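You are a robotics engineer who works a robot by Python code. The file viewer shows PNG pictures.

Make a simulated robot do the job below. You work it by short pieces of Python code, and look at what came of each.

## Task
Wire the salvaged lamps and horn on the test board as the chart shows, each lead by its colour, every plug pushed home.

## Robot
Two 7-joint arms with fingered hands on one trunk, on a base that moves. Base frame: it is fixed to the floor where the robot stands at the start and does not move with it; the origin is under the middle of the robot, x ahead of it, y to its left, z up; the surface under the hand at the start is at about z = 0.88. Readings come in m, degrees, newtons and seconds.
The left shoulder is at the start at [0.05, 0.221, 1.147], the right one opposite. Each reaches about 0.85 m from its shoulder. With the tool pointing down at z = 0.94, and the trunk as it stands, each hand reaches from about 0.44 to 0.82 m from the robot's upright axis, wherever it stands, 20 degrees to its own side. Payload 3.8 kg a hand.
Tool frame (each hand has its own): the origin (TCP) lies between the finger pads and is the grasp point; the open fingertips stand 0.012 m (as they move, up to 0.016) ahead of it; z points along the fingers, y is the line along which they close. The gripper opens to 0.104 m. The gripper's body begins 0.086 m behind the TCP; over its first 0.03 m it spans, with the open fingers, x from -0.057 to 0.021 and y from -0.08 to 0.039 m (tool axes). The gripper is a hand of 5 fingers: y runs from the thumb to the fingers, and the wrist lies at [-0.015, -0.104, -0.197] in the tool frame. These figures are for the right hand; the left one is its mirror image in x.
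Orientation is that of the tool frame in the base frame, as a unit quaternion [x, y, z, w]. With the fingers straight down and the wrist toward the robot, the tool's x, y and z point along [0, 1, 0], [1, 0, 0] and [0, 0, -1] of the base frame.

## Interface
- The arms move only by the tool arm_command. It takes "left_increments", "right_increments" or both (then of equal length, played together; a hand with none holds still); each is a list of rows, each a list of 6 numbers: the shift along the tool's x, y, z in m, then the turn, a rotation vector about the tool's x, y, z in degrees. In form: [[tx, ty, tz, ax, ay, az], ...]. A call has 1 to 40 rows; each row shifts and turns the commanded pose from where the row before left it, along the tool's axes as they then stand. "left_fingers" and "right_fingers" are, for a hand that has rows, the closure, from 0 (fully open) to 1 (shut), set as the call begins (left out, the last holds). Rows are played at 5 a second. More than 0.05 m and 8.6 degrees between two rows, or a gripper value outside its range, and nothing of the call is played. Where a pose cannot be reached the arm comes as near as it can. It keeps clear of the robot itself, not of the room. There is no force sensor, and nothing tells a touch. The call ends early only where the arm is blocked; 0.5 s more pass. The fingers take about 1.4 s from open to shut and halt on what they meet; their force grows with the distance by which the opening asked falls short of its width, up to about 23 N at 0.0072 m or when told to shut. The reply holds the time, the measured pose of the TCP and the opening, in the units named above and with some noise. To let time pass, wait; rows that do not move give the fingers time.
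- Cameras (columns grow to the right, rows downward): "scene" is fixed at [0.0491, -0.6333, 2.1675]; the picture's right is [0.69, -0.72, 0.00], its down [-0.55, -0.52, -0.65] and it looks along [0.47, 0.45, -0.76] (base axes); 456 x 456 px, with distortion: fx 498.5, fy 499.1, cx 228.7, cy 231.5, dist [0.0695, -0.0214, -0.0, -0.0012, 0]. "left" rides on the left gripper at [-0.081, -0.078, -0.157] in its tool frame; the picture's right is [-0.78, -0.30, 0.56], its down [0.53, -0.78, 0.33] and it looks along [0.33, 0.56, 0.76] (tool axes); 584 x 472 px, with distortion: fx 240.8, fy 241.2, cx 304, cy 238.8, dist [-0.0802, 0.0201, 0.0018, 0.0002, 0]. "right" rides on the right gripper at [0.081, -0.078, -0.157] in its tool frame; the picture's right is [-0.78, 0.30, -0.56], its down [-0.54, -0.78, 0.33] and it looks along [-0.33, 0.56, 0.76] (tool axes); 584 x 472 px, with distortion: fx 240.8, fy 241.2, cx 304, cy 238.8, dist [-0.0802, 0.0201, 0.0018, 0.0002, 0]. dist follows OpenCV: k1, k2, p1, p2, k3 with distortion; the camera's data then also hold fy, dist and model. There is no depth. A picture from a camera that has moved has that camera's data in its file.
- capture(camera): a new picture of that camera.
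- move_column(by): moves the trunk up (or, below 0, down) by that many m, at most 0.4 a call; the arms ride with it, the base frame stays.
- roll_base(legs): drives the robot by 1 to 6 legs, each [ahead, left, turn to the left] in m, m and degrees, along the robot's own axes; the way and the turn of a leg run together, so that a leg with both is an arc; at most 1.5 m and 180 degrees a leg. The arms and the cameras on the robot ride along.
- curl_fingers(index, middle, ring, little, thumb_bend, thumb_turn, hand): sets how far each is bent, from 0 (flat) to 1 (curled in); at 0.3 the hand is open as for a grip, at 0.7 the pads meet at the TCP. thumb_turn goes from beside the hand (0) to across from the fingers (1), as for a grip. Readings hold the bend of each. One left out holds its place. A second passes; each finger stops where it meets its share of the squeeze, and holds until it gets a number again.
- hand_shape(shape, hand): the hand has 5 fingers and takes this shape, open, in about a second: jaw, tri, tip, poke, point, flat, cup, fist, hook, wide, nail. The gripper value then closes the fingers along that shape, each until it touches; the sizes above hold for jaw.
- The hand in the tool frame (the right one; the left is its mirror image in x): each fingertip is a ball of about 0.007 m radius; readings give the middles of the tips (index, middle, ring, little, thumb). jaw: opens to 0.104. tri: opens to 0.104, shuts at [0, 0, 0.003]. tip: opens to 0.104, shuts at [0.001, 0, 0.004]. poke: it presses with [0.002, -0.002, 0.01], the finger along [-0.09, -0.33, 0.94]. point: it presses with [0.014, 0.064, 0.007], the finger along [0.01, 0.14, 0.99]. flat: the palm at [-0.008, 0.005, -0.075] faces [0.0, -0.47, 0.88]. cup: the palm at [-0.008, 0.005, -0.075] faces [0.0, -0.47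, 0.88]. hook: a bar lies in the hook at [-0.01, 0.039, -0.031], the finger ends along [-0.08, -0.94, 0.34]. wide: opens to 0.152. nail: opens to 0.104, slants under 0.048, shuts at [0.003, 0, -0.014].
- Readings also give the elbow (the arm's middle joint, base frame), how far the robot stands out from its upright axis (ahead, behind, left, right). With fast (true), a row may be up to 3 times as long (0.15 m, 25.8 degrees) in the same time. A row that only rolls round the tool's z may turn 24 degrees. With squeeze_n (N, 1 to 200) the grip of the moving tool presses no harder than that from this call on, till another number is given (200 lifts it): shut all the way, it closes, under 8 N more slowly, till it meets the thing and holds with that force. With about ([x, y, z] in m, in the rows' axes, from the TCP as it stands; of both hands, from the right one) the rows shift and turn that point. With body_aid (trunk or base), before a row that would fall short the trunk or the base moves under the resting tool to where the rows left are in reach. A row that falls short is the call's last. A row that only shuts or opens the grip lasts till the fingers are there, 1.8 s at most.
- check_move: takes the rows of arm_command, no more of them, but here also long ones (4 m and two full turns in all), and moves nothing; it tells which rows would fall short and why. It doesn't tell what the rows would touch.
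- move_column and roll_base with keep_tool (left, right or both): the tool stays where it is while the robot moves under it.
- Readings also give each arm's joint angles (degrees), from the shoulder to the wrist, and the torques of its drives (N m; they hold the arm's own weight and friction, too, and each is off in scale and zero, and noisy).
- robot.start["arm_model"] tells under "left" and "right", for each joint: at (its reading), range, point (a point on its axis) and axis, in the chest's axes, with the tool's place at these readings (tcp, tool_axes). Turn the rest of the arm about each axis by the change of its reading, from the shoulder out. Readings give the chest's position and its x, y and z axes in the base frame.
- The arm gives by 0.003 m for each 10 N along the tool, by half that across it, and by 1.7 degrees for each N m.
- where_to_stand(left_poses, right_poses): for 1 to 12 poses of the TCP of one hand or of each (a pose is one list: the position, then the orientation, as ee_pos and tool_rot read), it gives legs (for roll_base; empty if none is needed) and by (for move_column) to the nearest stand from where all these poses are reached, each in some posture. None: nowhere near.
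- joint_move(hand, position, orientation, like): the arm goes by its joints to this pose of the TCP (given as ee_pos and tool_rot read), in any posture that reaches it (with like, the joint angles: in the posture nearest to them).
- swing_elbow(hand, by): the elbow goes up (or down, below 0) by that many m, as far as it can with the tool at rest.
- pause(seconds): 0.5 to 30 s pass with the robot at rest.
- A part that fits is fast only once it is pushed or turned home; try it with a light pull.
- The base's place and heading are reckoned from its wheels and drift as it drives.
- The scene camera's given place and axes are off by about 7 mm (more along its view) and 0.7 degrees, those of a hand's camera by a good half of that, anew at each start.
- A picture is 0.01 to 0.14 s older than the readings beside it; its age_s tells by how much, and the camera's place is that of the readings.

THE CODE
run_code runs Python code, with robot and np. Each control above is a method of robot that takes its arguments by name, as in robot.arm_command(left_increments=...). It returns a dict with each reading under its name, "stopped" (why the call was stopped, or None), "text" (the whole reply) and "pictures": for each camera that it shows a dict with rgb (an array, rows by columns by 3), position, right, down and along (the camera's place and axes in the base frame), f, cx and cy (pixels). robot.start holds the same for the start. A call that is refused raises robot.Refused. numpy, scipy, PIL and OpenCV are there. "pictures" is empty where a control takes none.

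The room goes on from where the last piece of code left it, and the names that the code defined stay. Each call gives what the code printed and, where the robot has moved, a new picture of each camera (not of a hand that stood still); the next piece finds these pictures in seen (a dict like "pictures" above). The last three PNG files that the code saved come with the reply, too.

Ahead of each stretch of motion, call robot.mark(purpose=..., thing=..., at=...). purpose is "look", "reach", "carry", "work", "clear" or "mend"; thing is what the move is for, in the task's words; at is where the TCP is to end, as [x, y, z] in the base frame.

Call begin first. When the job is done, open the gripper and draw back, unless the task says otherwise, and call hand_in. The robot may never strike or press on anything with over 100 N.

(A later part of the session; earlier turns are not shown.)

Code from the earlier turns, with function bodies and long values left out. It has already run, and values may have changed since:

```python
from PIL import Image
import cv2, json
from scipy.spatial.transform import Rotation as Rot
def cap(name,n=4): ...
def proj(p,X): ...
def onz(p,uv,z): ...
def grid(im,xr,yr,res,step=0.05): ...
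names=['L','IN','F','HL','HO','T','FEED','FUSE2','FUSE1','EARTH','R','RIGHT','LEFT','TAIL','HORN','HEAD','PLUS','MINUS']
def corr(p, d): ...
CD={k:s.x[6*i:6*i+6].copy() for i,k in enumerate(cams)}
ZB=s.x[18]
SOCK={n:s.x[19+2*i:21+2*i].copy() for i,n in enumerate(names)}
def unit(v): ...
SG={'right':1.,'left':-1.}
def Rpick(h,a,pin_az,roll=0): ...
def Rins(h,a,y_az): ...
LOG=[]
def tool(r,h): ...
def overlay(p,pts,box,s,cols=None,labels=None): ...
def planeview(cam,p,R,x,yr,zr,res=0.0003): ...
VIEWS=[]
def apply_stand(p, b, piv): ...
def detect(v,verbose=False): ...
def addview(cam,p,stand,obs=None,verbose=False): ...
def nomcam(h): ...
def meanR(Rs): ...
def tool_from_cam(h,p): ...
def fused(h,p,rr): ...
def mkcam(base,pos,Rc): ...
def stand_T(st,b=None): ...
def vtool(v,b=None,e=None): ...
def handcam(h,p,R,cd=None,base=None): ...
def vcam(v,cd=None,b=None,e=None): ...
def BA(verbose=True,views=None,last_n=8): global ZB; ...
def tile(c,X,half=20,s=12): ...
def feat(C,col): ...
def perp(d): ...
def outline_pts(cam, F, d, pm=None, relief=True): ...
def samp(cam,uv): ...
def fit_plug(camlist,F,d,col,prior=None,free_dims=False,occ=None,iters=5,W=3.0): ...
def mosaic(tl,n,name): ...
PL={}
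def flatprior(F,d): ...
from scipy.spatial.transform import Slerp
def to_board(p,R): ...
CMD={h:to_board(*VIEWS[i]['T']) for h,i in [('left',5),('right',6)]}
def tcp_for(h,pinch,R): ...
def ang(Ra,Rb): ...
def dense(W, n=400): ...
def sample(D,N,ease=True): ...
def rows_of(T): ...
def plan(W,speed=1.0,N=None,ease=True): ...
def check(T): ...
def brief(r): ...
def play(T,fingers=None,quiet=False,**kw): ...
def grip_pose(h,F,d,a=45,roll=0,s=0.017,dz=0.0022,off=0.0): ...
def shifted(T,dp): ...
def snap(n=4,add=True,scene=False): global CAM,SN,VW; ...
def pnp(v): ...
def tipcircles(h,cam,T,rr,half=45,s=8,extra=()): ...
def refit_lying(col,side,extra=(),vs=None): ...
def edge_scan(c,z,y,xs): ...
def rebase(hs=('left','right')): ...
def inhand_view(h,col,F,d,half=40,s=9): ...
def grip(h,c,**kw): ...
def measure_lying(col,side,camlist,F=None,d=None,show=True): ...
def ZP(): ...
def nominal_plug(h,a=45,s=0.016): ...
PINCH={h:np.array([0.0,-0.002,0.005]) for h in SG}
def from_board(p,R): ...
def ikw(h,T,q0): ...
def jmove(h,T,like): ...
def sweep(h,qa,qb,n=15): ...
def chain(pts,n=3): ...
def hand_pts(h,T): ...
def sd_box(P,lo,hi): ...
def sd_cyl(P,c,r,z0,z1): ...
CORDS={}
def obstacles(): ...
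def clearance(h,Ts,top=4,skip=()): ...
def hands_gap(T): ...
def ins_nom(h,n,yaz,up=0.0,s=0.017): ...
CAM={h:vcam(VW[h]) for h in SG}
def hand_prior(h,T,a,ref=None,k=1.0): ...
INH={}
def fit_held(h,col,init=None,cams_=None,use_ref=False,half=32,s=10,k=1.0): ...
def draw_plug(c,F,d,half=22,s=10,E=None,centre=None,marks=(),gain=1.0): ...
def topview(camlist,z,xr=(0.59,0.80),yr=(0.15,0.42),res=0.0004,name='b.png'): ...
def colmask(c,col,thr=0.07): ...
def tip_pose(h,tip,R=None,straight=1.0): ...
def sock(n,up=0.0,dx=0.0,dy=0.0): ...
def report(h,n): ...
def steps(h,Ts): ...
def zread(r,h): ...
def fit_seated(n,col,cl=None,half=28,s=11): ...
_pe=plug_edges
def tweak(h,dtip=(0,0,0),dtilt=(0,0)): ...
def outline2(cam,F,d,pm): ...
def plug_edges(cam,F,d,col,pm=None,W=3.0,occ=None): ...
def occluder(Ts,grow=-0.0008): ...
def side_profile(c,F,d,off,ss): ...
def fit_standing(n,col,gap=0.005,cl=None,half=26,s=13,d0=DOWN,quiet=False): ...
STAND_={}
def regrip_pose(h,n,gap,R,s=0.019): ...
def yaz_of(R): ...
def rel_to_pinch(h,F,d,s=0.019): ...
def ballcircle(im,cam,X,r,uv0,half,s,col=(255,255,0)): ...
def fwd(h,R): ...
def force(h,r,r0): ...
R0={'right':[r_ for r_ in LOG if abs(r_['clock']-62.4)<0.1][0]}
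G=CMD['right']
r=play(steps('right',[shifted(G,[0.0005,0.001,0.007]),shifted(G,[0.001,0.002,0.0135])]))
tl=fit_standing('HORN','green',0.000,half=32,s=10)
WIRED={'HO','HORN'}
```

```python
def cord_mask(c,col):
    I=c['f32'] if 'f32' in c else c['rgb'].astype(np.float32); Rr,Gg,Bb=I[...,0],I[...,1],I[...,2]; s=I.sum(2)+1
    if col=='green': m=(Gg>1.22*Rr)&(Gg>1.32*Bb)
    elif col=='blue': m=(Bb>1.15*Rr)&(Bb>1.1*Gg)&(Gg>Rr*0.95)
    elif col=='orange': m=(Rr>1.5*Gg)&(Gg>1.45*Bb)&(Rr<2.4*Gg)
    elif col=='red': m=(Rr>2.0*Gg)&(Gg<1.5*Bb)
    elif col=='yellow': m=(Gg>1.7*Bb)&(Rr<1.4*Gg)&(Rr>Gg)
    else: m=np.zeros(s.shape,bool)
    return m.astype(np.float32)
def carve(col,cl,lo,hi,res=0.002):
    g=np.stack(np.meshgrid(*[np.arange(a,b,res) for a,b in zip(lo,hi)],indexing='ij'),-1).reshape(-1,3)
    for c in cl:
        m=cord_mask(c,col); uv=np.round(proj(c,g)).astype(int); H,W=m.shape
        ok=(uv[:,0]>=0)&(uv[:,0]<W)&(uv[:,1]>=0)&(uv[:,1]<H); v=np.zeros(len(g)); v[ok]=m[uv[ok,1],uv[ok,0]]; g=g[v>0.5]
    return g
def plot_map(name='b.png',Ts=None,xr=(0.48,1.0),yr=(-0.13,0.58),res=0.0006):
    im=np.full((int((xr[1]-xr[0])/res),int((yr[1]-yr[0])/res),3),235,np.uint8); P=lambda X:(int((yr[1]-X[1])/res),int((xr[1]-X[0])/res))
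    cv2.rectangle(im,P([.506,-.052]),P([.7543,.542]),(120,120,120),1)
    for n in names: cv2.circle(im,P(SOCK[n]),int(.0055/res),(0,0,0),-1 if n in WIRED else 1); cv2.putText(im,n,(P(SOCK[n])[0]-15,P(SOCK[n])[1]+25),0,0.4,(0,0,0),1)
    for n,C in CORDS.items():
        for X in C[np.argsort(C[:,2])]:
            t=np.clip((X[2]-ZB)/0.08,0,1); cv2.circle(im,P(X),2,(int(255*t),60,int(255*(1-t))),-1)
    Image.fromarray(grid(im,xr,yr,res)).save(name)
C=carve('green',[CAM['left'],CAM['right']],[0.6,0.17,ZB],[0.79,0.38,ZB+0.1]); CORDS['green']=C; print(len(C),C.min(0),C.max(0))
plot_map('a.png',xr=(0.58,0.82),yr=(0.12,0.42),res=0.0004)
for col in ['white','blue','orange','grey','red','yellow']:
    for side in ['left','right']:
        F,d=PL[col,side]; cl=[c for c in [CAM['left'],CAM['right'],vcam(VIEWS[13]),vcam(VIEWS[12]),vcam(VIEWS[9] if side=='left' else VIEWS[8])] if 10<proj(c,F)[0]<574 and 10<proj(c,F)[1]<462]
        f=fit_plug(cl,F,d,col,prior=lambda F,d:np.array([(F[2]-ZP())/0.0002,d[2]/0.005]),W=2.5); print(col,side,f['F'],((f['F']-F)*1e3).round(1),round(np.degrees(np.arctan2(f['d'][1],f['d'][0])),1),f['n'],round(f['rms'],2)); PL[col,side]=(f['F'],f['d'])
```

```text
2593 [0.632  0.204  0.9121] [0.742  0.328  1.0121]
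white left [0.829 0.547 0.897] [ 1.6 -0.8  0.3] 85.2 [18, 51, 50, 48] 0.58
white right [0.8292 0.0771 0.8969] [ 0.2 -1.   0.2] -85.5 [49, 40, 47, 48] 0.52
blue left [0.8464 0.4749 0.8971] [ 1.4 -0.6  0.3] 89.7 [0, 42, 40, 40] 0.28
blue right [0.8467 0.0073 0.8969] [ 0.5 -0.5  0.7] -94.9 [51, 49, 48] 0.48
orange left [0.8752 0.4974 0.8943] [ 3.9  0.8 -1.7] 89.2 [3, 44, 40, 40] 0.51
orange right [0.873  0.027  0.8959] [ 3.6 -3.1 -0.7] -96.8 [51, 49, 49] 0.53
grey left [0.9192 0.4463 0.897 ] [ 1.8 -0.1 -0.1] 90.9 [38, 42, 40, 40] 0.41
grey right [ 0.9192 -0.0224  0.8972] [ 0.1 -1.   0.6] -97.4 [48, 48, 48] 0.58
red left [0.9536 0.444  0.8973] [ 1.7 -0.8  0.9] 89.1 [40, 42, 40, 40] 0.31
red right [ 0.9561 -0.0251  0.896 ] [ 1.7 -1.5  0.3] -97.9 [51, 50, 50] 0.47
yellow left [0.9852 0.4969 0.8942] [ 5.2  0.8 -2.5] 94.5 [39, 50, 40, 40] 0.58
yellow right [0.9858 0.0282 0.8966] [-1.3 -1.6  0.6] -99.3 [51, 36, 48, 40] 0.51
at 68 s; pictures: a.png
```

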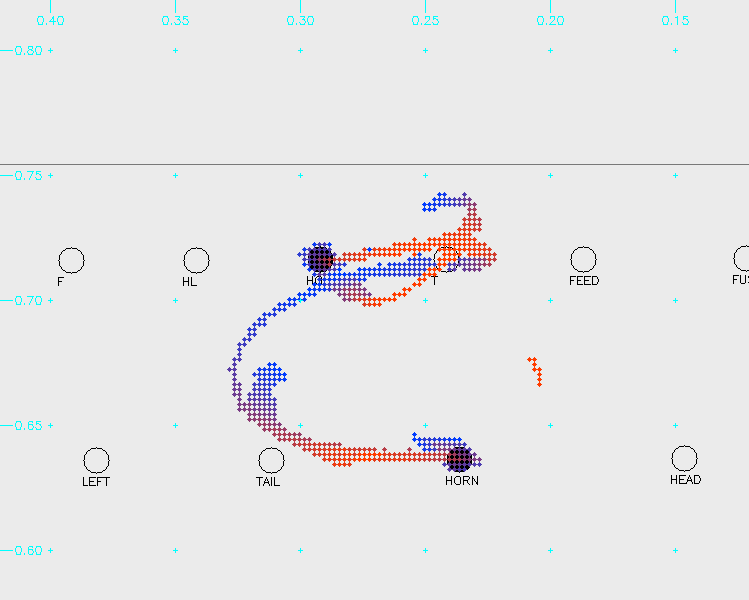

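```python
_pe_sharp=plug_edges
MODE={'m':'sharp'}
def plug_edges(cam,F,d,col,pm=None,W=3.0,occ=None):
    return _pe_sharp(cam,F,d,col,pm,W,occ) if MODE['m']=='sharp' else _pe(cam,F,d,col,pm,W,occ)
def fit_lying(cl,F,d,col,iters=7):
    MODE['m']='chroma'
    try: return fit_plug(cl,F,d,col,prior=lambda F,d:np.array([(F[2]-ZP())/0.00015,d[2]/0.005]),iters=iters,occ=None)
    finally: MODE['m']='sharp'
def measure_lying(col,side,camlist,F=None,d=None,half=26,s=9):
    F0,d0=PL[col,side]; F=F0 if F is None else np.array(F,float); d=d0 if d is None else unit(d)
    f=fit_lying(camlist,F,d,col)
    print(col,side,f['F'],'az',round(np.degrees(np.arctan2(f['d'][1],f['d'][0])),1),'moved',((f['F']-F0)*1e3).round(1),f['n'],f['sd'].round(2),round(f['rms'],2))
    PL[col,side]=(f['F'],f['d'])
    return [draw_plug(c,f['F'],f['d'],half,s,E) for c,E in zip(camlist,f['Es'])]
for col in ['white','blue','orange','grey','red','yellow']:
    for side in ['left','right']:
        F,d=PL[col,side]; F=np.array([F[0],F[1],ZP()]); d=np.array([0,SG[side]*-1,0.]); PL[col,side]=(F,d)
        measure_lying(col,side,[vcam(VIEWS[i]) for i in ([1,3,4,5,6,9] if side=='left' else [0,1,2,8,12])])
rebase(['left'])
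AH={'right':42,'left':42}
gR=grip_pose('right',*PL['white','right'],a=42,roll=1,dz=-0.0008,s=0.016); gL=grip_pose('left',*PL['white','left'],a=42,roll=1,dz=-0.0008,s=0.016)
P=CMD['right']; b=-fwd('right',P[1])
def midpose(h,A,B,t,dp=(0,0,0)):
    R=Slerp([0,1],Rot.from_matrix([A[1],B[1]]))(t).as_matrix(); return ((1-t)*A[0]+t*B[0]+np.array(dp),R)
W1=shifted(P,b*0.022+[0,0,0.012]); H=shifted(gR,[0,0,0.024])
waitL=tcp_for('left',[0.80,0.53,0.975],Rpick('left',72,90))
T=plan({'right':[W1,midpose('right',W1,H,0.3,[0,-0.025,0.045]),midpose('right',W1,H,0.8,[0.015,-0.01,0.035]),H],'left':[waitL]})
print(len(T['right']),clearance('right',T['right'][3:]),clearance('right',gR),clearance('left',T['left']),hands_gap(T)); r=check(T)
```

```text
white left [0.8289 0.5469 0.8971] az 90.1 moved [-0.  -0.1  0. ] [40, 40, 40, 40, 40, 40] [0.14 0.13 0.13 0.46 0.24] 0.13
white right [0.8297 0.0775 0.8971] az -89.2 moved [0.5 0.3 0. ] [40, 40, 40, 40, 39] [0.21 0.2  0.13 0.63 0.25] 0.38
blue left [0.8465 0.4745 0.8971] az 89.6 moved [ 0.1 -0.4  0.1] [40, 40, 40, 40, 40, 40] [0.15 0.12 0.15 0.48 0.24] 0.17
blue right [0.8471 0.0071 0.8968] az -89.7 moved [ 0.4 -0.2 -0.3] [40, 40, 40, 40, 40] [0.23 0.25 0.18 0.63 0.23] 0.21
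orange left [0.8726 0.4956 0.8966] az 89.6 moved [-2.6 -1.8 -0.4] [40, 40, 40, 40, 40, 40] [0.26 0.14 0.28 0.59 0.28] 0.21
orange right [0.871  0.0293 0.8972] az -89.2 moved [-2.   2.4  0.1] [40, 40, 40, 40, 40] [0.23 0.22 0.13 0.77 0.26] 0.22
grey left [0.919  0.4453 0.8973] az 90.2 moved [-0.2 -1.   0.2] [40, 40, 40, 40, 40, 40] [0.27 0.13 0.24 0.61 0.25] 0.26
grey right [ 0.9201 -0.0227  0.897 ] az -92.4 moved [ 0.9 -0.3 -0.1] [40, 40, 40, 40, 40] [0.27 0.25 0.12 0.92 0.29] 0.27
red left [0.9533 0.4437 0.8968] az 89.8 moved [-0.3 -0.3 -0.3] [40, 40, 40, 40, 40, 40] [0.36 0.13 0.29 0.68 0.26] 0.14
red right [ 0.9551 -0.0239  0.8966] az -89.1 moved [-1.1  1.2 -0.4] [40, 40, 40, 40, 40] [0.32 0.27 0.15 0.91 0.28] 0.18
yellow left [0.9814 0.495  0.897 ] az 90.6 moved [-3.8 -1.9 -0.1] [40, 40, 40, 40, 40, 40] [0.26 0.15 0.17 0.74 0.26] 0.25
yellow right [0.9879 0.0285 0.8966] az -89.4 moved [ 2.1  0.4 -0.5] [40, 40, 40, 40, 40] [0.39 0.24 0.18 1.21 0.35] 0.3
17 [(2, 'cord green', 'camera', 12), (17, 'plug HO', 'camera', 13), (23, 'tray', 'thumb', 13), (27, 'headlamp', 'thumb', 0)] [(-6, 'cord green', 'wrist'), (-1, 'tray', 'thumb'), (9, 'plug HO', 'camera'), (15, 'board', 'camera')] [(50, 'board', 'thumb', 0), (61, 'cord green', 'thumb', 0), (70, 'tray', 'thumb', 0), (81, 'plug HO', 'thumb', 0)] (0.103, 16, 'camera', 'wrist')
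every row is in reach
left fingertips at the last pose, as now bent (base frame): [[0.82, 0.527, 0.975], [0.799, 0.52, 1.027], [0.795, 0.533, 1.039], [0.794, 0.541, 1.049], [0.783, 0.527, 0.976]]
right fingertips at the last pose, as now bent (base frame): [[0.842, 0.093, 0.921], [0.829, 0.132, 0.97], [0.826, 0.125, 0.987], [0.825, 0.123, 0.999], [0.821, 0.094, 0.92]]
at 68 s; pictures: scene
```

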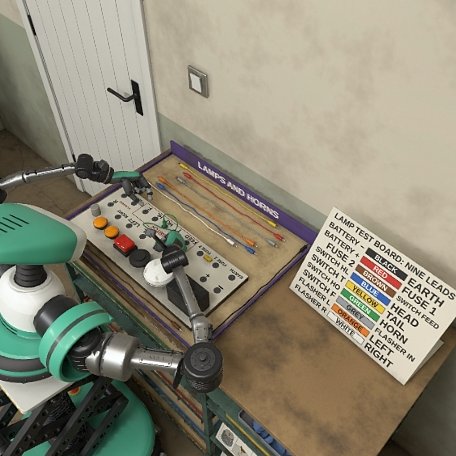

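```python
AH={'right':46,'left':42}
gR=grip_pose('right',*PL['white','right'],a=46,roll=0,dz=-0.0008,s=0.016); H=shifted(gR,[0,0,0.022])
print(clearance('right',shifted(gR,[-0.006,0,0])))
T=plan({'right':[W1,midpose('right',W1,H,0.3,[0,-0.025,0.045]),midpose('right',W1,H,0.8,[0.02,-0.01,0.035]),H],'left':[waitL]})
T['right']=[P,shifted(P,[0,0,-0.001])]+T['right'][1:]; T['left']=[T['left'][0]]+T['left']
robot.mark(purpose='reach',thing='white lead',at=gR[0].tolist())
r=play(T,{'right':0.83}); snap()
tl=measure_lying('white','right',[CAM['right']])+measure_lying('white','left',[CAM['left']])
mosaic(tl,2,'a.png')
```

```text
[(-1, 'tray', 'index'), (0, 'cord green', 'camera'), (10, 'plug HO', 'camera'), (29, 'board', 'camera')]
t 72.7 stopped None chest [0.2051, 0.2455, 1.0689]
right pos [0.8339 0.0977 0.9212] err mm [ 2.5  0.7 -0.9] deg 0.29 open 0.0178 q [121, 17, -111, 78, -125, 90, -134] elbow [0.52, -0.03, 1.13] tips [0.0004, 0.0158, 0.0041] [-0.0004, -0.0172, 0.0028]
left pos [0.8034 0.5286 0.9798] err mm [1.4 0.1 0. ] deg 0.2 open 0.021 q [108, 50, -77, 93, 57, -87, 33] elbow [0.45, 0.67, 1.08] tips [0.0003, 0.0187, 0.004] [-0.0001, -0.0191, 0.0028]
right sockets ['EARTH'] e [-0.5  0.   0.2] [-0.01  0.01 -0.02] rms 0.0 | true-cmd [ 1.6  0.9 -0.4] [ 0.2  -0.11  0.15]
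left sockets ['L', 'IN'] e [-0.5 -0.1 -0.1] [-0.    0.01  0.04] rms 0.01 | true-cmd [ 0.4 -0.3 -0.4] [ 0.05 -0.01 -0.14]
white right [0.829  0.0764 0.8971] az -88.6 moved [-0.7 -1.1 -0. ] [38] [0.2  0.65 0.15 0.65 0.31] 0.23
white left [0.8285 0.5469 0.8971] az 89.1 moved [-0.5  0.  -0. ] [40] [0.17 0.27 0.15 0.57 0.29] 0.13
at 73 s; pictures: scene, right, left, a.png
```

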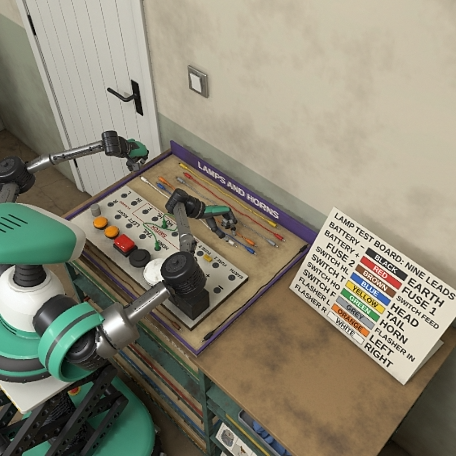

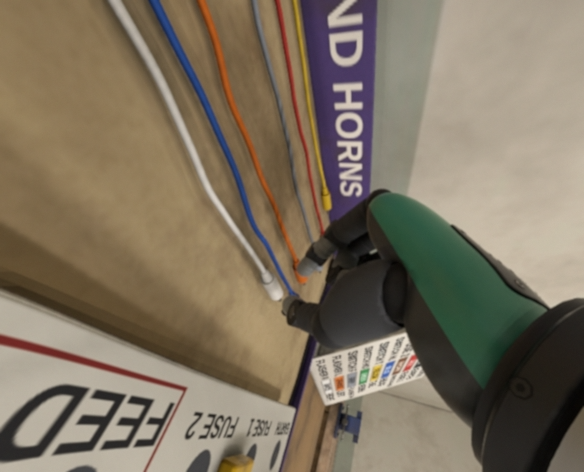

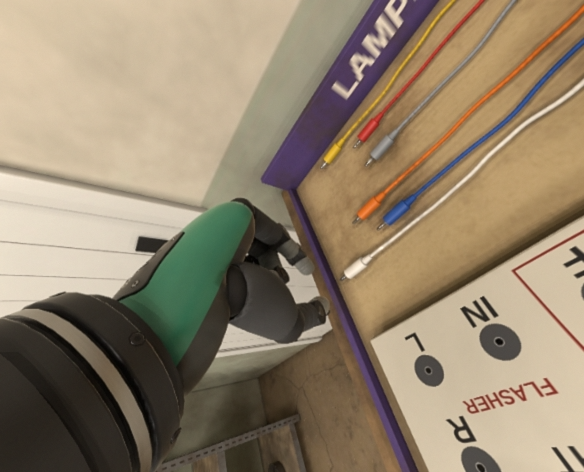

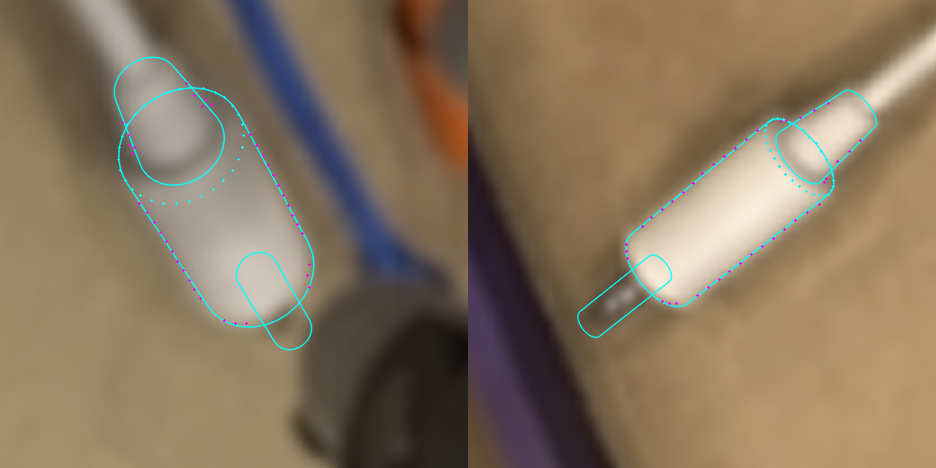

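```python
def descend(h,col,side,off0=0.0,off1=None,dz=-0.0012,s=0.016,roll=0,a=None,close=True,sq=12,hi=0.0045):
    rebase([h]); a=AH[h] if a is None else a; F,d=PL[col,side]
    if off1 is None:
        G=grip_pose(h,F,d,a=a,roll=roll,dz=dz,s=s,off=off0); Ts=sample(dense([CMD[h],shifted(G,[0,0,0.008]),G]),4)
    else:
        A=grip_pose(h,F,d,a=a,roll=roll,dz=hi,s=s,off=off0); B=grip_pose(h,F,d,a=a,roll=roll,dz=hi-0.001,s=s,off=off0*0.3+off1*0.7); G=grip_pose(h,F,d,a=a,roll=roll,dz=dz,s=s,off=off1)
        Ts=sample(dense([CMD[h],shifted(A,[0,0,0.006]),A]),3)+[B,G]
    r0=LOG[-1]; r=play({h:Ts},quiet=True); p,R=to_board(*tool(r,h))
    print('down: err',((p-G[0])*1e3).round(1),'tips',r[h+'_fingertips'][0],r[h+'_fingertips'][4],'force',force(h,r,r0)[0])
    if close:
        r=play({h:[G]*4},{h:1.0},squeeze_n=sq)
    return r
r=descend('right','white','right',off0=-0.003,off1=-0.009)
snap(add=False); INH.pop('right',None)
F,d=nominal_plug('right',AH['right'],0.016); mosaic([inhand_view('right','white',F,d)],1,'a.png')
```

```text
down: err [-0.5 -1.4  1.5] tips [0.0004, 0.0158, 0.0041] [0.0004, -0.016, 0.0029] force [-1.7 -0.3 -2.1]
t 75.2 stopped None chest [0.2051, 0.2455, 1.0689]
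right pos [0.822  0.0948 0.9017] err mm [ 0.4 -0.9  2. ] deg 0.36 open 0.0062 q [120, 19, -112, 82, -126, 89, -131] elbow [0.52, -0.04, 1.13] tips [0.001, 0.0096, 0.0043] [-0.0006, -0.0113, 0.0018]
left pos [0.8034 0.5285 0.9797] err mm [ 1.4 -0.  -0.1] deg 0.2 open 0.021 q [108, 50, -77, 93, 57, -87, 33] elbow [0.45, 0.67, 1.08] tips [0.0003, 0.0187, 0.004] [-0.0001, -0.0191, 0.0028]
right sockets [] e [0. 0. 0.] [0. 0. 0.] rms None | true-cmd [ 0.2 -0.8  2. ] [-0.19 -0.29  0.09]
left sockets ['L', 'IN'] e [-0.9 -0.5 -0.2] [-0.01  0.02  0.03] rms 0.01 | true-cmd [ 0.  -0.7 -0. ] [ 0.04 -0.02 -0.11]
at 76 s; pictures: scene, right, a.png
```

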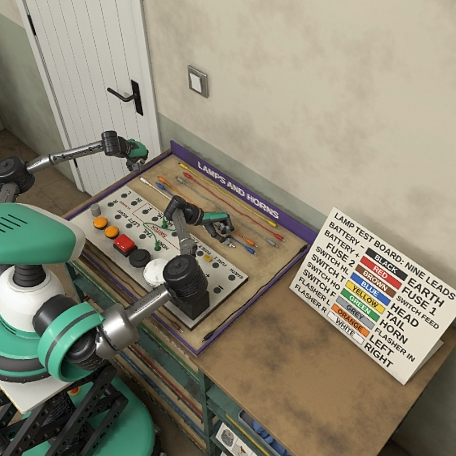

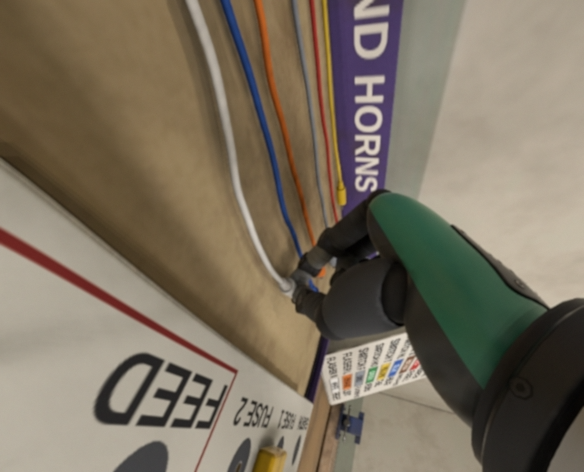

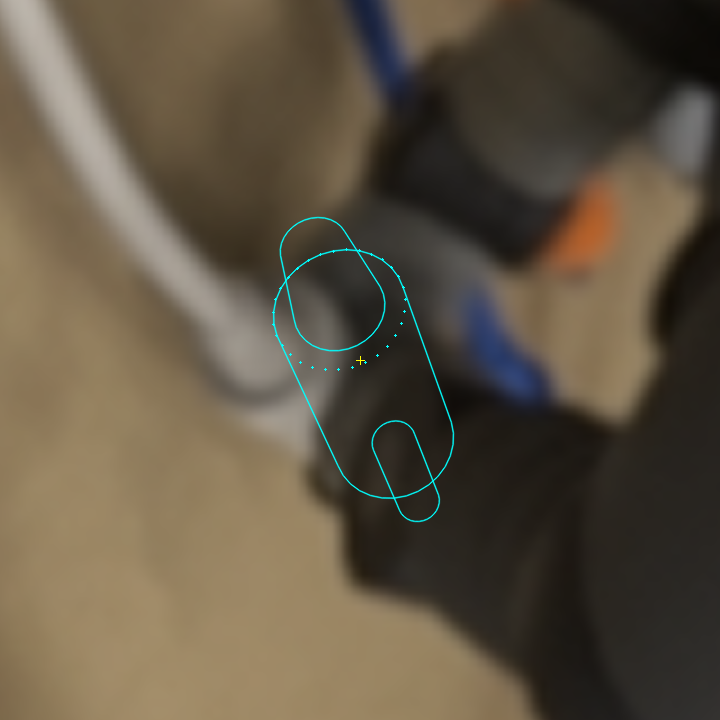

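```python
p,R=vtool(VW['right']); c=CAM['right']; X0=p+R@PINCH['right']; uv0=proj(c,X0)
uv=uv0-40+np.array([268,340])/9
print(onz(c,uv,ZP()),X0,[ (z,onz(c,uv,z).round(4)) for z in (0.895,0.899,0.901)])
sc_=cap('scene',6); CAM['scene']=corr(sc_,CD['scene'])
im=np.clip(tipcircles('right',c,(p,R),LOG[-1],40,9)*1.4,0,255).astype(np.uint8)
mosaic([im,draw_plug(CAM['scene'],*nominal_plug('right',46,0.016),20,18)],2,'a.png')
```

```text
[0.8111 0.11   0.8971] [0.8198 0.0913 0.8981] [(0.895, array([0.8135, 0.1048, 0.895 ])), (0.899, array([0.8088, 0.1147, 0.899 ])), (0.901, array([0.8065, 0.1197, 0.901 ]))]
at 76 s; pictures: a.png
```

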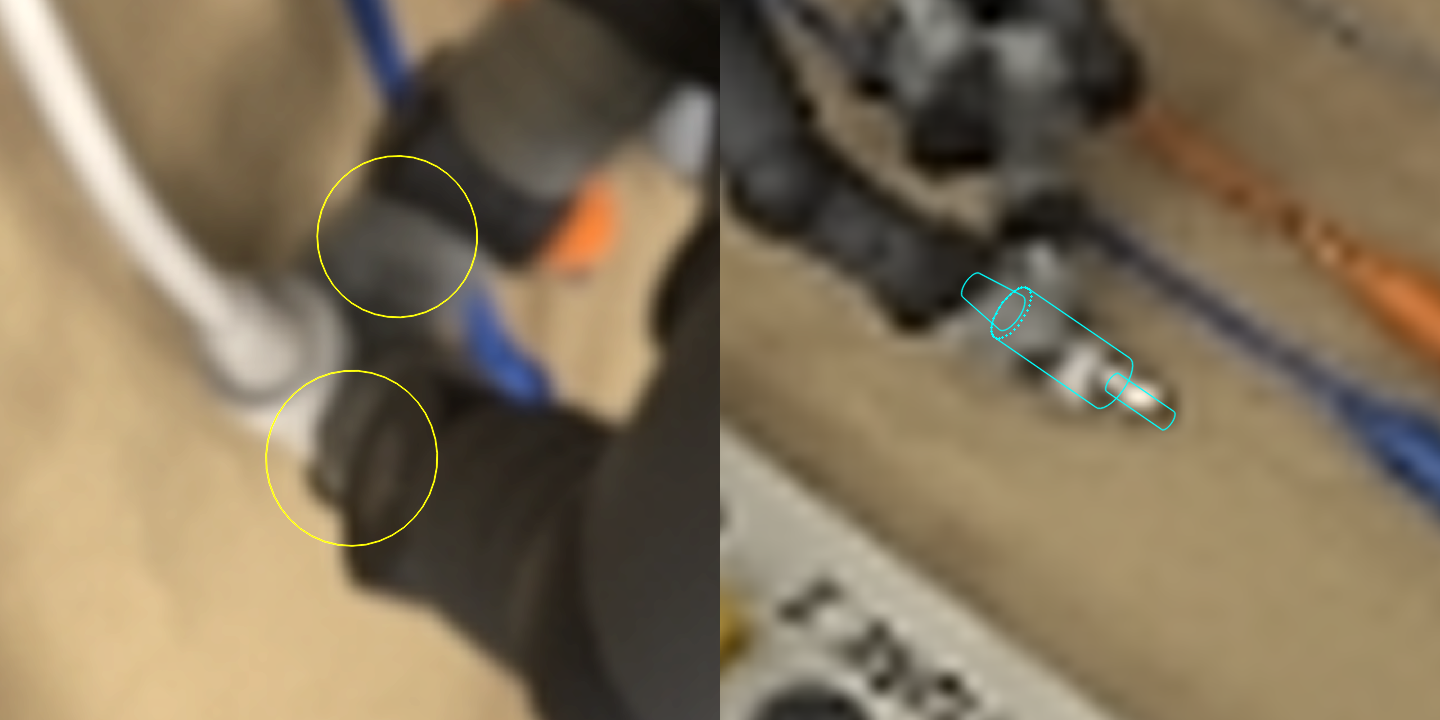

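```python
robot.mark(purpose='mend',thing='white lead',at=[0.818,0.096,0.90])
P=CMD['right']
r=play(steps('right',[shifted(P,[0,0,0.004]),shifted(P,[-0.002,0,0.012]),shifted(P,[-0.003,0,0.014])]),{'right':0.8}); snap(add=False,scene=True)
tl=measure_lying('white','right',[CAM['right'],CAM['scene']],[0.818,0.08,ZP()],[0.08,-1,0])
tl.append(cv2.resize(inhand_view('right','white',*PL['white','right']),(468,468)))
mosaic(tl,3,'a.png')
```

```text
t 76.9 stopped None chest [0.2053, 0.2454, 1.0688]
right pos [0.8186 0.0941 0.9135] err mm [ 0.  -1.6 -0.2] deg 0.14 open 0.0241 q [122, 19, -112, 83, -125, 90, -132] elbow [0.52, -0.04, 1.13] tips [-0.0002, 0.0179, 0.0034] [-0.0002, -0.0182, 0.0031]
left pos [0.802  0.5287 0.9792] err mm [-0.   0.3 -0.6] deg 0.2 open 0.021 q [108, 50, -77, 93, 57, -87, 33] elbow [0.45, 0.67, 1.08] tips [0.0003, 0.0187, 0.004] [-0.0001, -0.0191, 0.0028]
right sockets ['FUSE2'] e [-0.3  0.2 -0.3] [-0.   -0.01 -0.  ] rms 0.0 | true-cmd [ 0.1 -1.1 -0.9] [0.03 0.05 0.06]
left sockets ['L', 'IN'] e [ 0.7 -0.4  0.2] [-0.   -0.01  0.03] rms 0.01 | true-cmd [ 1.1 -0.5 -0.1] [ 0.08 -0.01 -0.12]
white right [0.8151 0.0791 0.8972] az -81.2 moved [-14.    2.7   0.1] [21, 22] [0.25 0.56 0.18 0.71 0.31] 0.39
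at 77 s; pictures: scene, right, a.png
```

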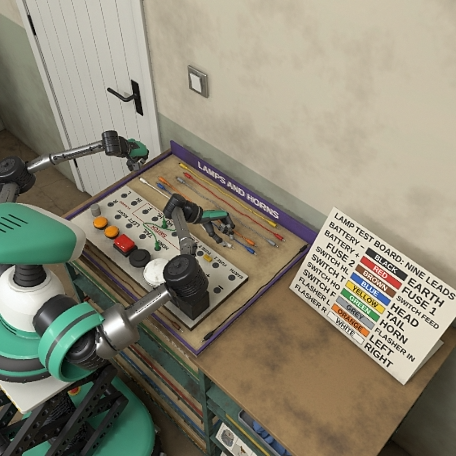

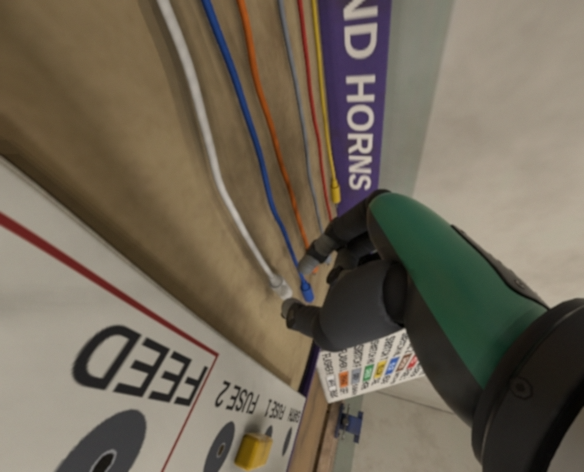

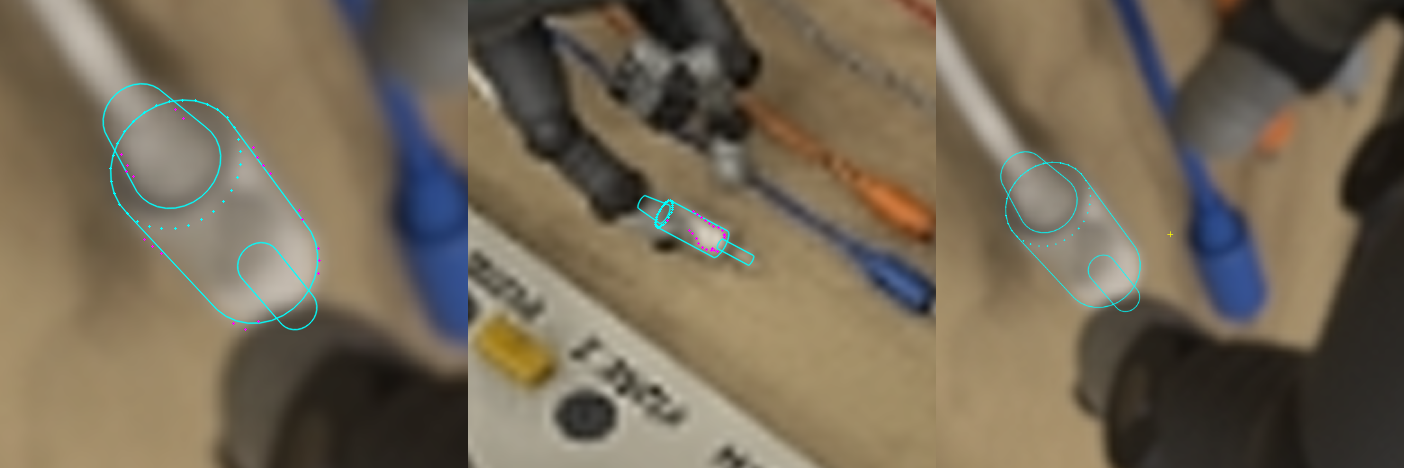

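```python
F,d=PL['white','right']; Pm=F-0.016*d; d2=unit([0.03,-1,0]); PL['white','right']=(Pm+0.016*d2,d2)
print(clearance('right',grip_pose('right',*PL['white','right'],a=47,dz=-0.003,s=0.016)))
AH['right']=47
r=descend('right','white','right',off0=0.0,dz=-0.0035,roll=1,close=False)
snap(add=False); F,d=PL['white','right']; t1=inhand_view('right','white',F,d)
r=grip('right',1.0,squeeze_n=7); print(force('right',r,LOG[-3])[0])
snap(add=False)
F,d=nominal_plug('right',AH['right'],0.016); F[2]=ZP(); mosaic([t1,inhand_view('right','white',F,d)],2,'a.png')
```

```text
[(-10, 'cord green', 'camera'), (-4, 'tray', 'index'), (4, 'plug HO', 'camera'), (23, 'board', 'thumb')]
down: err [-1.2  1.5  3.7] tips [-0.0009, 0.0183, 0.0029] [-0.0012, -0.019, 0.0026] force [ 0.1 -0.3 -3.3]
right sockets ['FUSE2'] e [ 0.7  0.1 -0.6] [-0.01 -0.02 -0.01] rms 0.0 | true-cmd [-0.2  1.3  3.1] [-0.18 -0.05  0.14]
left sockets ['L', 'IN'] e [ 0.7 -0.3  0.2] [ 0.   -0.01  0.05] rms 0.01 | true-cmd [ 0.7 -0.1 -0.2] [ 0.07 -0.02 -0.09]
t 78.9 stopped None chest [0.2049, 0.2456, 1.0689]
right pos [0.815  0.0983 0.9003] err mm [ 0.5 -0.1  2.8] deg 0.27 open 0.0191 q [121, 20, -112, 85, -127, 90, -129] elbow [0.52, -0.05, 1.13] tips [0.0006, 0.0111, 0.0021] [-0.0002, -0.0119, 0.0011]
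left pos [0.8017 0.5288 0.9791] err mm [-0.3  0.4 -0.7] deg 0.2 open 0.021 q [108, 50, -77, 93, 57, -87, 33] elbow [0.45, 0.67, 1.08] tips [0.0003, 0.0187, 0.004] [-0.0001, -0.0191, 0.0028]
[-0.2  0.4 -3.2]
right sockets ['FUSE2'] e [-0.2  0.4 -1.3] [-0.01 -0.04 -0.01] rms 0.0 | true-cmd [-0.3 -0.2  2.4] [-0.25 -0.09  0.17]
left sockets ['L', 'IN'] e [ 0.6 -0.3  0.2] [ 0.   -0.01  0.06] rms 0.01 | true-cmd [ 0.8 -0.4 -0.2] [ 0.08 -0.01 -0.1 ]
at 79 s; pictures: scene, right, a.png
```

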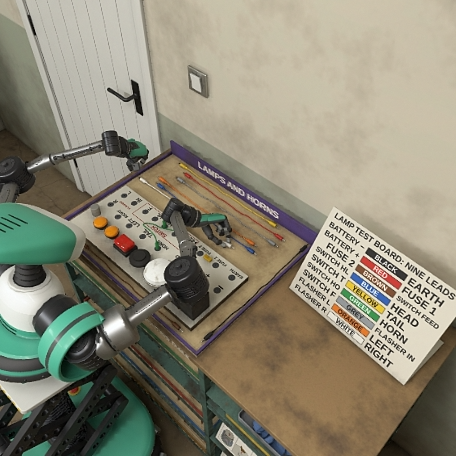

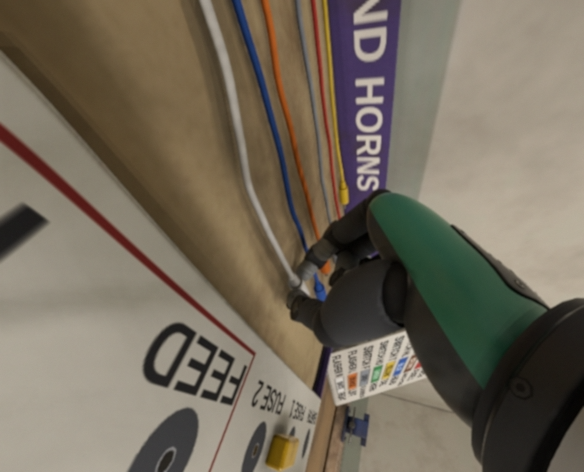

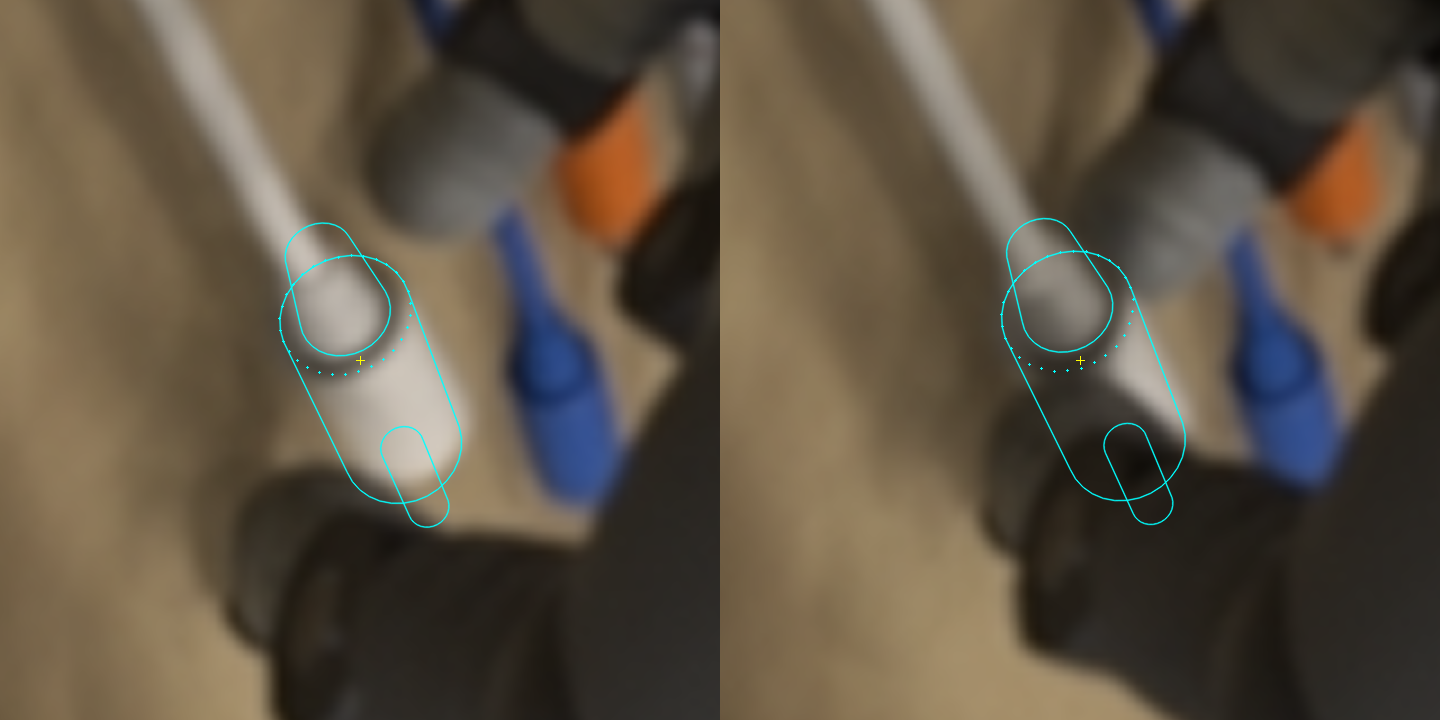

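```python
def tipgap(r,h): return round(float(np.linalg.norm(np.array(r[h+'_fingertips'][0])-r[h+'_fingertips'][4])*1e3),1)
def lift(h,col):
    P=CMD[h]; b=-fwd(h,Rins(h,45,yaz_of(P[1])))*-1   # toward the cord
    r=play(steps(h,[shifted(P,[0,0,0.004]),shifted(P,b*0.001+[0,0,0.010]),shifted(P,b*0.003+[0,0,0.018]),shifted(P,b*0.006+[0,0,0.028])]))
    snap(add=False); print('tip gap',tipgap(r,h)); INH.pop(h,None)
    F,d=nominal_plug(h,AH[h],0.016); return inhand_view(h,col,F,d)
robot.mark(purpose='carry',thing='white lead',at=[0.76,0.20,0.98])
mosaic([lift('right','white')],1,'a.png')
```

```text
t 80.2 stopped None chest [0.2051, 0.2454, 1.0688]
right pos [0.8136 0.1063 0.9273] err mm [-0.7  1.9  1.8] deg 0.27 open 0.0154 q [123, 19, -111, 84, -125, 91, -131] elbow [0.52, -0.04, 1.14] tips [0.0006, 0.0123, 0.0036] [0.0003, -0.0124, 0.0019]
left pos [0.8018 0.5288 0.9792] err mm [-0.2  0.4 -0.6] deg 0.2 open 0.021 q [108, 50, -77, 93, 57, -87, 33] elbow [0.45, 0.67, 1.08] tips [0.0003, 0.0187, 0.004] [-0.0001, -0.0191, 0.0028]
right sockets ['FEED', 'FUSE2', 'EARTH'] e [ 0.7 -0.4 -1. ] [-0.06 -0.04 -0.  ] rms 0.05 | true-cmd [-0.1  0.6  0.9] [-0.21 -0.03  0.14]
left sockets ['L', 'IN'] e [ 0.7 -0.4  0.1] [-0.   -0.01  0.03] rms 0.01 | true-cmd [ 1.1 -0.5 -0.3] [ 0.08 -0.01 -0.11]
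tip gap 24.8
at 81 s; pictures: scene, right, a.png
```

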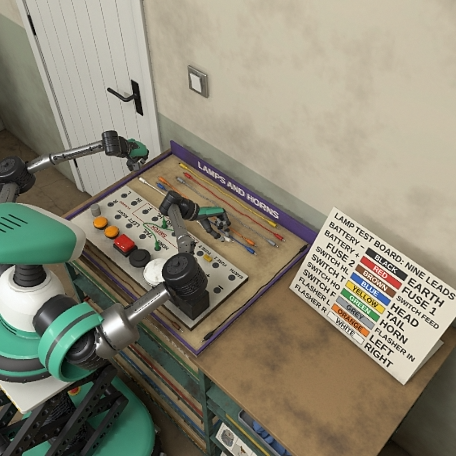

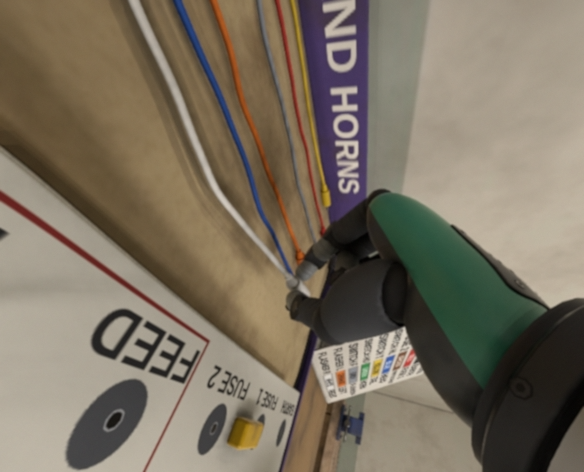

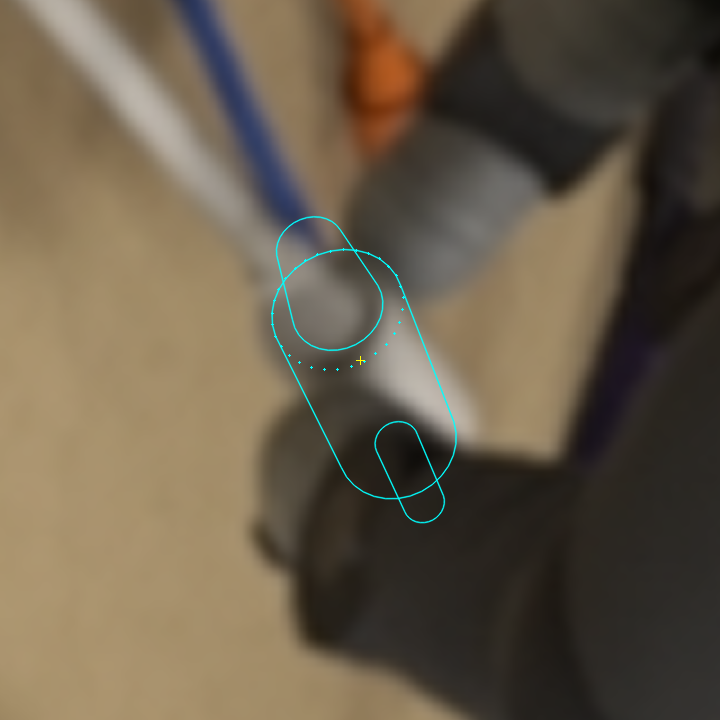

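```python
robot.mark(purpose='mend',thing='white plug in the pinch',at=[0.814,0.10,0.90])
rebase(['right']); P=CMD['right']; G=(np.array([P[0][0],P[0][1]-0.002,0.8985]),P[1])
r=play({'right':sample(dense([P,G]),4)+[G]}); snap(add=False)
F,d=nominal_plug('right',AH['right'],0.016); t1=inhand_view('right','white',F,d)
r=play({'right':[G]*4},{'right':1.0},squeeze_n=9); print(tipgap(r,'right')); snap(add=False)
F,d=nominal_plug('right',AH['right'],0.016); mosaic([t1,inhand_view('right','white',F,d)],2,'a.png')
```

```text
t 82.1 stopped None chest [0.2046, 0.2457, 1.0689]
right pos [0.8132 0.1036 0.9011] err mm [-1.   0.6  2.6] deg 0.26 open 0.0115 q [121, 19, -112, 85, -126, 90, -128] elbow [0.52, -0.04, 1.13] tips [0.0007, 0.0099, 0.0021] [-0.0019, -0.0107, 0.0023]
left pos [0.8028 0.5284 0.98  ] err mm [ 0.8 -0.1  0.2] deg 0.2 open 0.021 q [108, 50, -77, 93, 57, -87, 33] elbow [0.45, 0.67, 1.08] tips [0.0003, 0.0187, 0.004] [-0.0001, -0.0191, 0.0028]
right sockets ['FUSE2'] e [-0.1  0.2 -0.6] [-0.01 -0.02 -0.01] rms 0.0 | true-cmd [-0.3  0.5  2.3] [-0.04 -0.24  0.03]
left sockets ['L', 'IN'] e [ 0.1 -0.5 -0.3] [-0.01 -0.01  0.05] rms 0.01 | true-cmd [ 0.5 -0.2 -0.2] [ 0.08 -0.03 -0.09]
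t 82.8 stopped None chest [0.2047, 0.2457, 1.0689]
right pos [0.8133 0.1036 0.9012] err mm [-0.9  0.6  2.7] deg 0.26 open 0.01 q [121, 19, -112, 85, -126, 90, -128] elbow [0.52, -0.04, 1.13] tips [0.0012, 0.01, 0.0032] [-0.0019, -0.0107, 0.0023]
left pos [0.8028 0.5284 0.9801] err mm [ 0.8 -0.1  0.3] deg 0.2 open 0.021 q [108, 50, -77, 93, 57, -87, 33] elbow [0.45, 0.67, 1.08] tips [0.0003, 0.0187, 0.004] [-0.0001, -0.0191, 0.0028]
21.0
right sockets ['FUSE2'] e [-0.1  0.2 -0.6] [-0.01 -0.02 -0.01] rms 0.0 | true-cmd [-0.2  0.4  2.4] [-0.04 -0.25  0.02]
left sockets ['L', 'IN'] e [ 0.1 -0.5 -0.3] [-0.01 -0.01  0.05] rms 0.01 | true-cmd [ 0.5 -0.2 -0.1] [ 0.08 -0.03 -0.1 ]
at 83 s; pictures: scene, right, a.png
```

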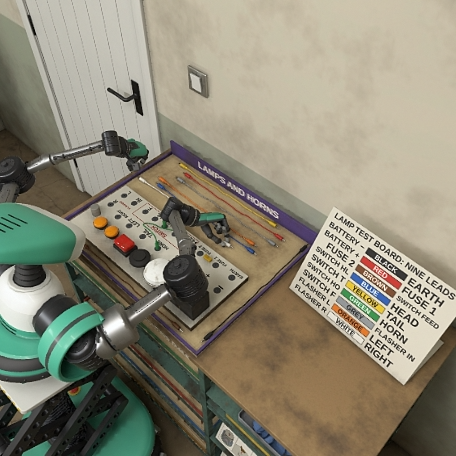

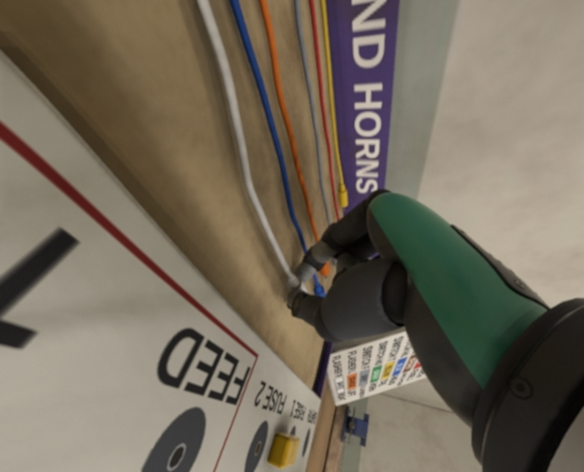

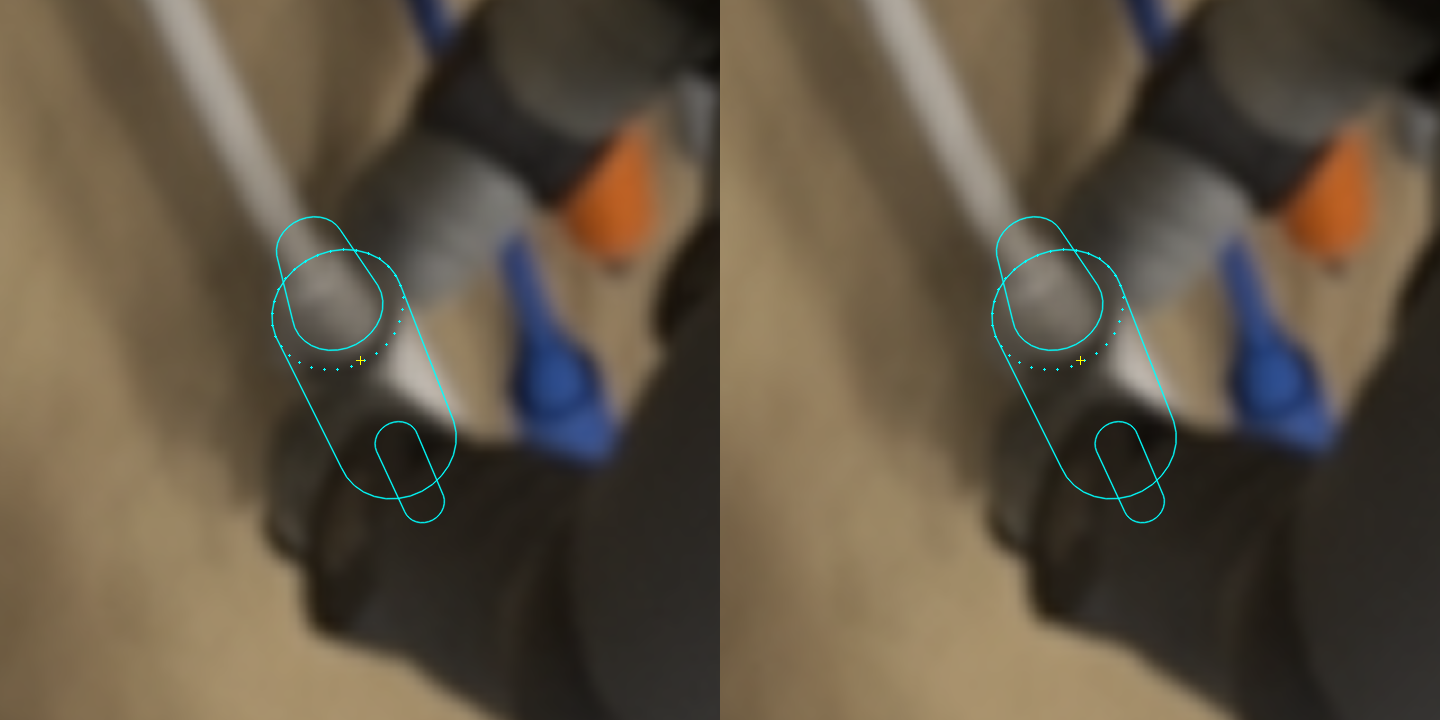

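```python
def go(W,purpose,thing,fingers=None,speed=1.0,pre=None,**kw):
    T=plan(W,speed=speed)
    if pre:
        n=max(len(v) for v in pre.values())
        for h in T:
            if h in pre:
                L=list(pre[h]); L+= [L[-1]]*(n-len(L)); T[h]=[CMD[h]]+L+sample(dense([L[-1]]+list(W[h])),len(T[h])-1)[1:]
            else: T[h]=sample(dense([CMD[h]]+list(W[h])),len(T[h])-1+n)
    print('rows',len(next(iter(T.values())))-1,{h:clearance(h,T[h][3:] or T[h],3) for h in T})
    TT={h:T.get(h,[CMD[h]]*len(next(iter(T.values())))) for h in SG}; print('hands',hands_gap(TT))
    r=robot.check_move(**{h+'_increments':rows_of(t) for h,t in T.items()})
    if 'every row is in reach' not in r['text']: print(r['text']); return None
    h0=next(iter(W)); robot.mark(purpose=purpose,thing=thing,at=[float(x) for x in from_board(*W[h0][-1])[0]])
    return play(T,fingers,**kw)
def liftrows(h):
    P=CMD[h]; b=-fwd(h,Rins(h,45,yaz_of(P[1])))*-1
    return [shifted(P,[0,0,0.006]),shifted(P,b*0.002+[0,0,0.015]),shifted(P,b*0.006+[0,0,0.030])]
print(liftrows('right')[-1][0]-CMD['right'][0])
rebase(['left'])
gL=grip_pose('left',*PL['white','left'],a=42,roll=1,dz=-0.003,s=0.016)
wR=tcp_for('right',[0.785,0.195,0.98],Rins('right',47,5))
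r=go({'left':[shifted(gL,[0,0,0.025])],'right':[wR]},'reach','white lead, second plug',pre={'right':liftrows('right')})
snap(); print(tipgap(r,'right'))
tl=measure_lying('white','left',[CAM['left']])
F,d=nominal_plug('right',47,0.016); tl.append(draw_plug(CAM['right'],F,d,26,9)); mosaic(tl,2,'a.png')
```

```text
[-0.0002  0.006   0.03  ]
rows 18 {'left': [(21, 'tray', 'thumb', 15), (38, 'board', 'camera', 15), (44, 'cord green', 'camera', 15)], 'right': [(-12, 'cord green', 'camera', 0), (22, 'plug HO', 'camera', 0), (27, 'tray', 'thumb', 0)]}
hands (0.071, 7, 'camera', 'camera')
t 86.7 stopped None chest [0.2052, 0.2453, 1.0689]
right pos [0.7883 0.1897 0.9841] err mm [ 1.  -1.8  0.7] deg 0.56 open 0.011 q [101, 52, -78, 98, -87, 43, -123] elbow [0.45, -0.18, 1.06] tips [0.002, 0.01, 0.0031] [-0.0001, -0.0114, 0.0026]
left pos [0.8298 0.5267 0.9227] err mm [-0.3 -0.5  0. ] deg 0.35 open 0.021 q [106, 38, -91, 89, 33, -93, 32] elbow [0.49, 0.62, 1.07] tips [0.0003, 0.0187, 0.004] [-0.0001, -0.0191, 0.0028]
right sockets ['L', 'IN', 'F', 'HL', 'T', 'FEED', 'FUSE2', 'R', 'RIGHT', 'LEFT', 'TAIL'] e [-0.1  0.7  0.2] [ 0.02 -0.02 -0.06] rms 0.06 | true-cmd [ 0.9 -0.2  0.7] [-0.28  0.01 -0.44]
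left sockets ['L'] e [-0.6 -0.2 -0.3] [ 0.   -0.01  0.01] rms 0.0 | true-cmd [-0.9 -0.5  0.1] [-0.16  0.14  0.27]
21.5
white left [0.8298 0.5354 0.8971] az 98.0 moved [  1.3 -11.5   0. ] [18] [0.47 0.89 0.15 1.75 0.61] 0.52
at 87 s; pictures: scene, right, left, a.png
```

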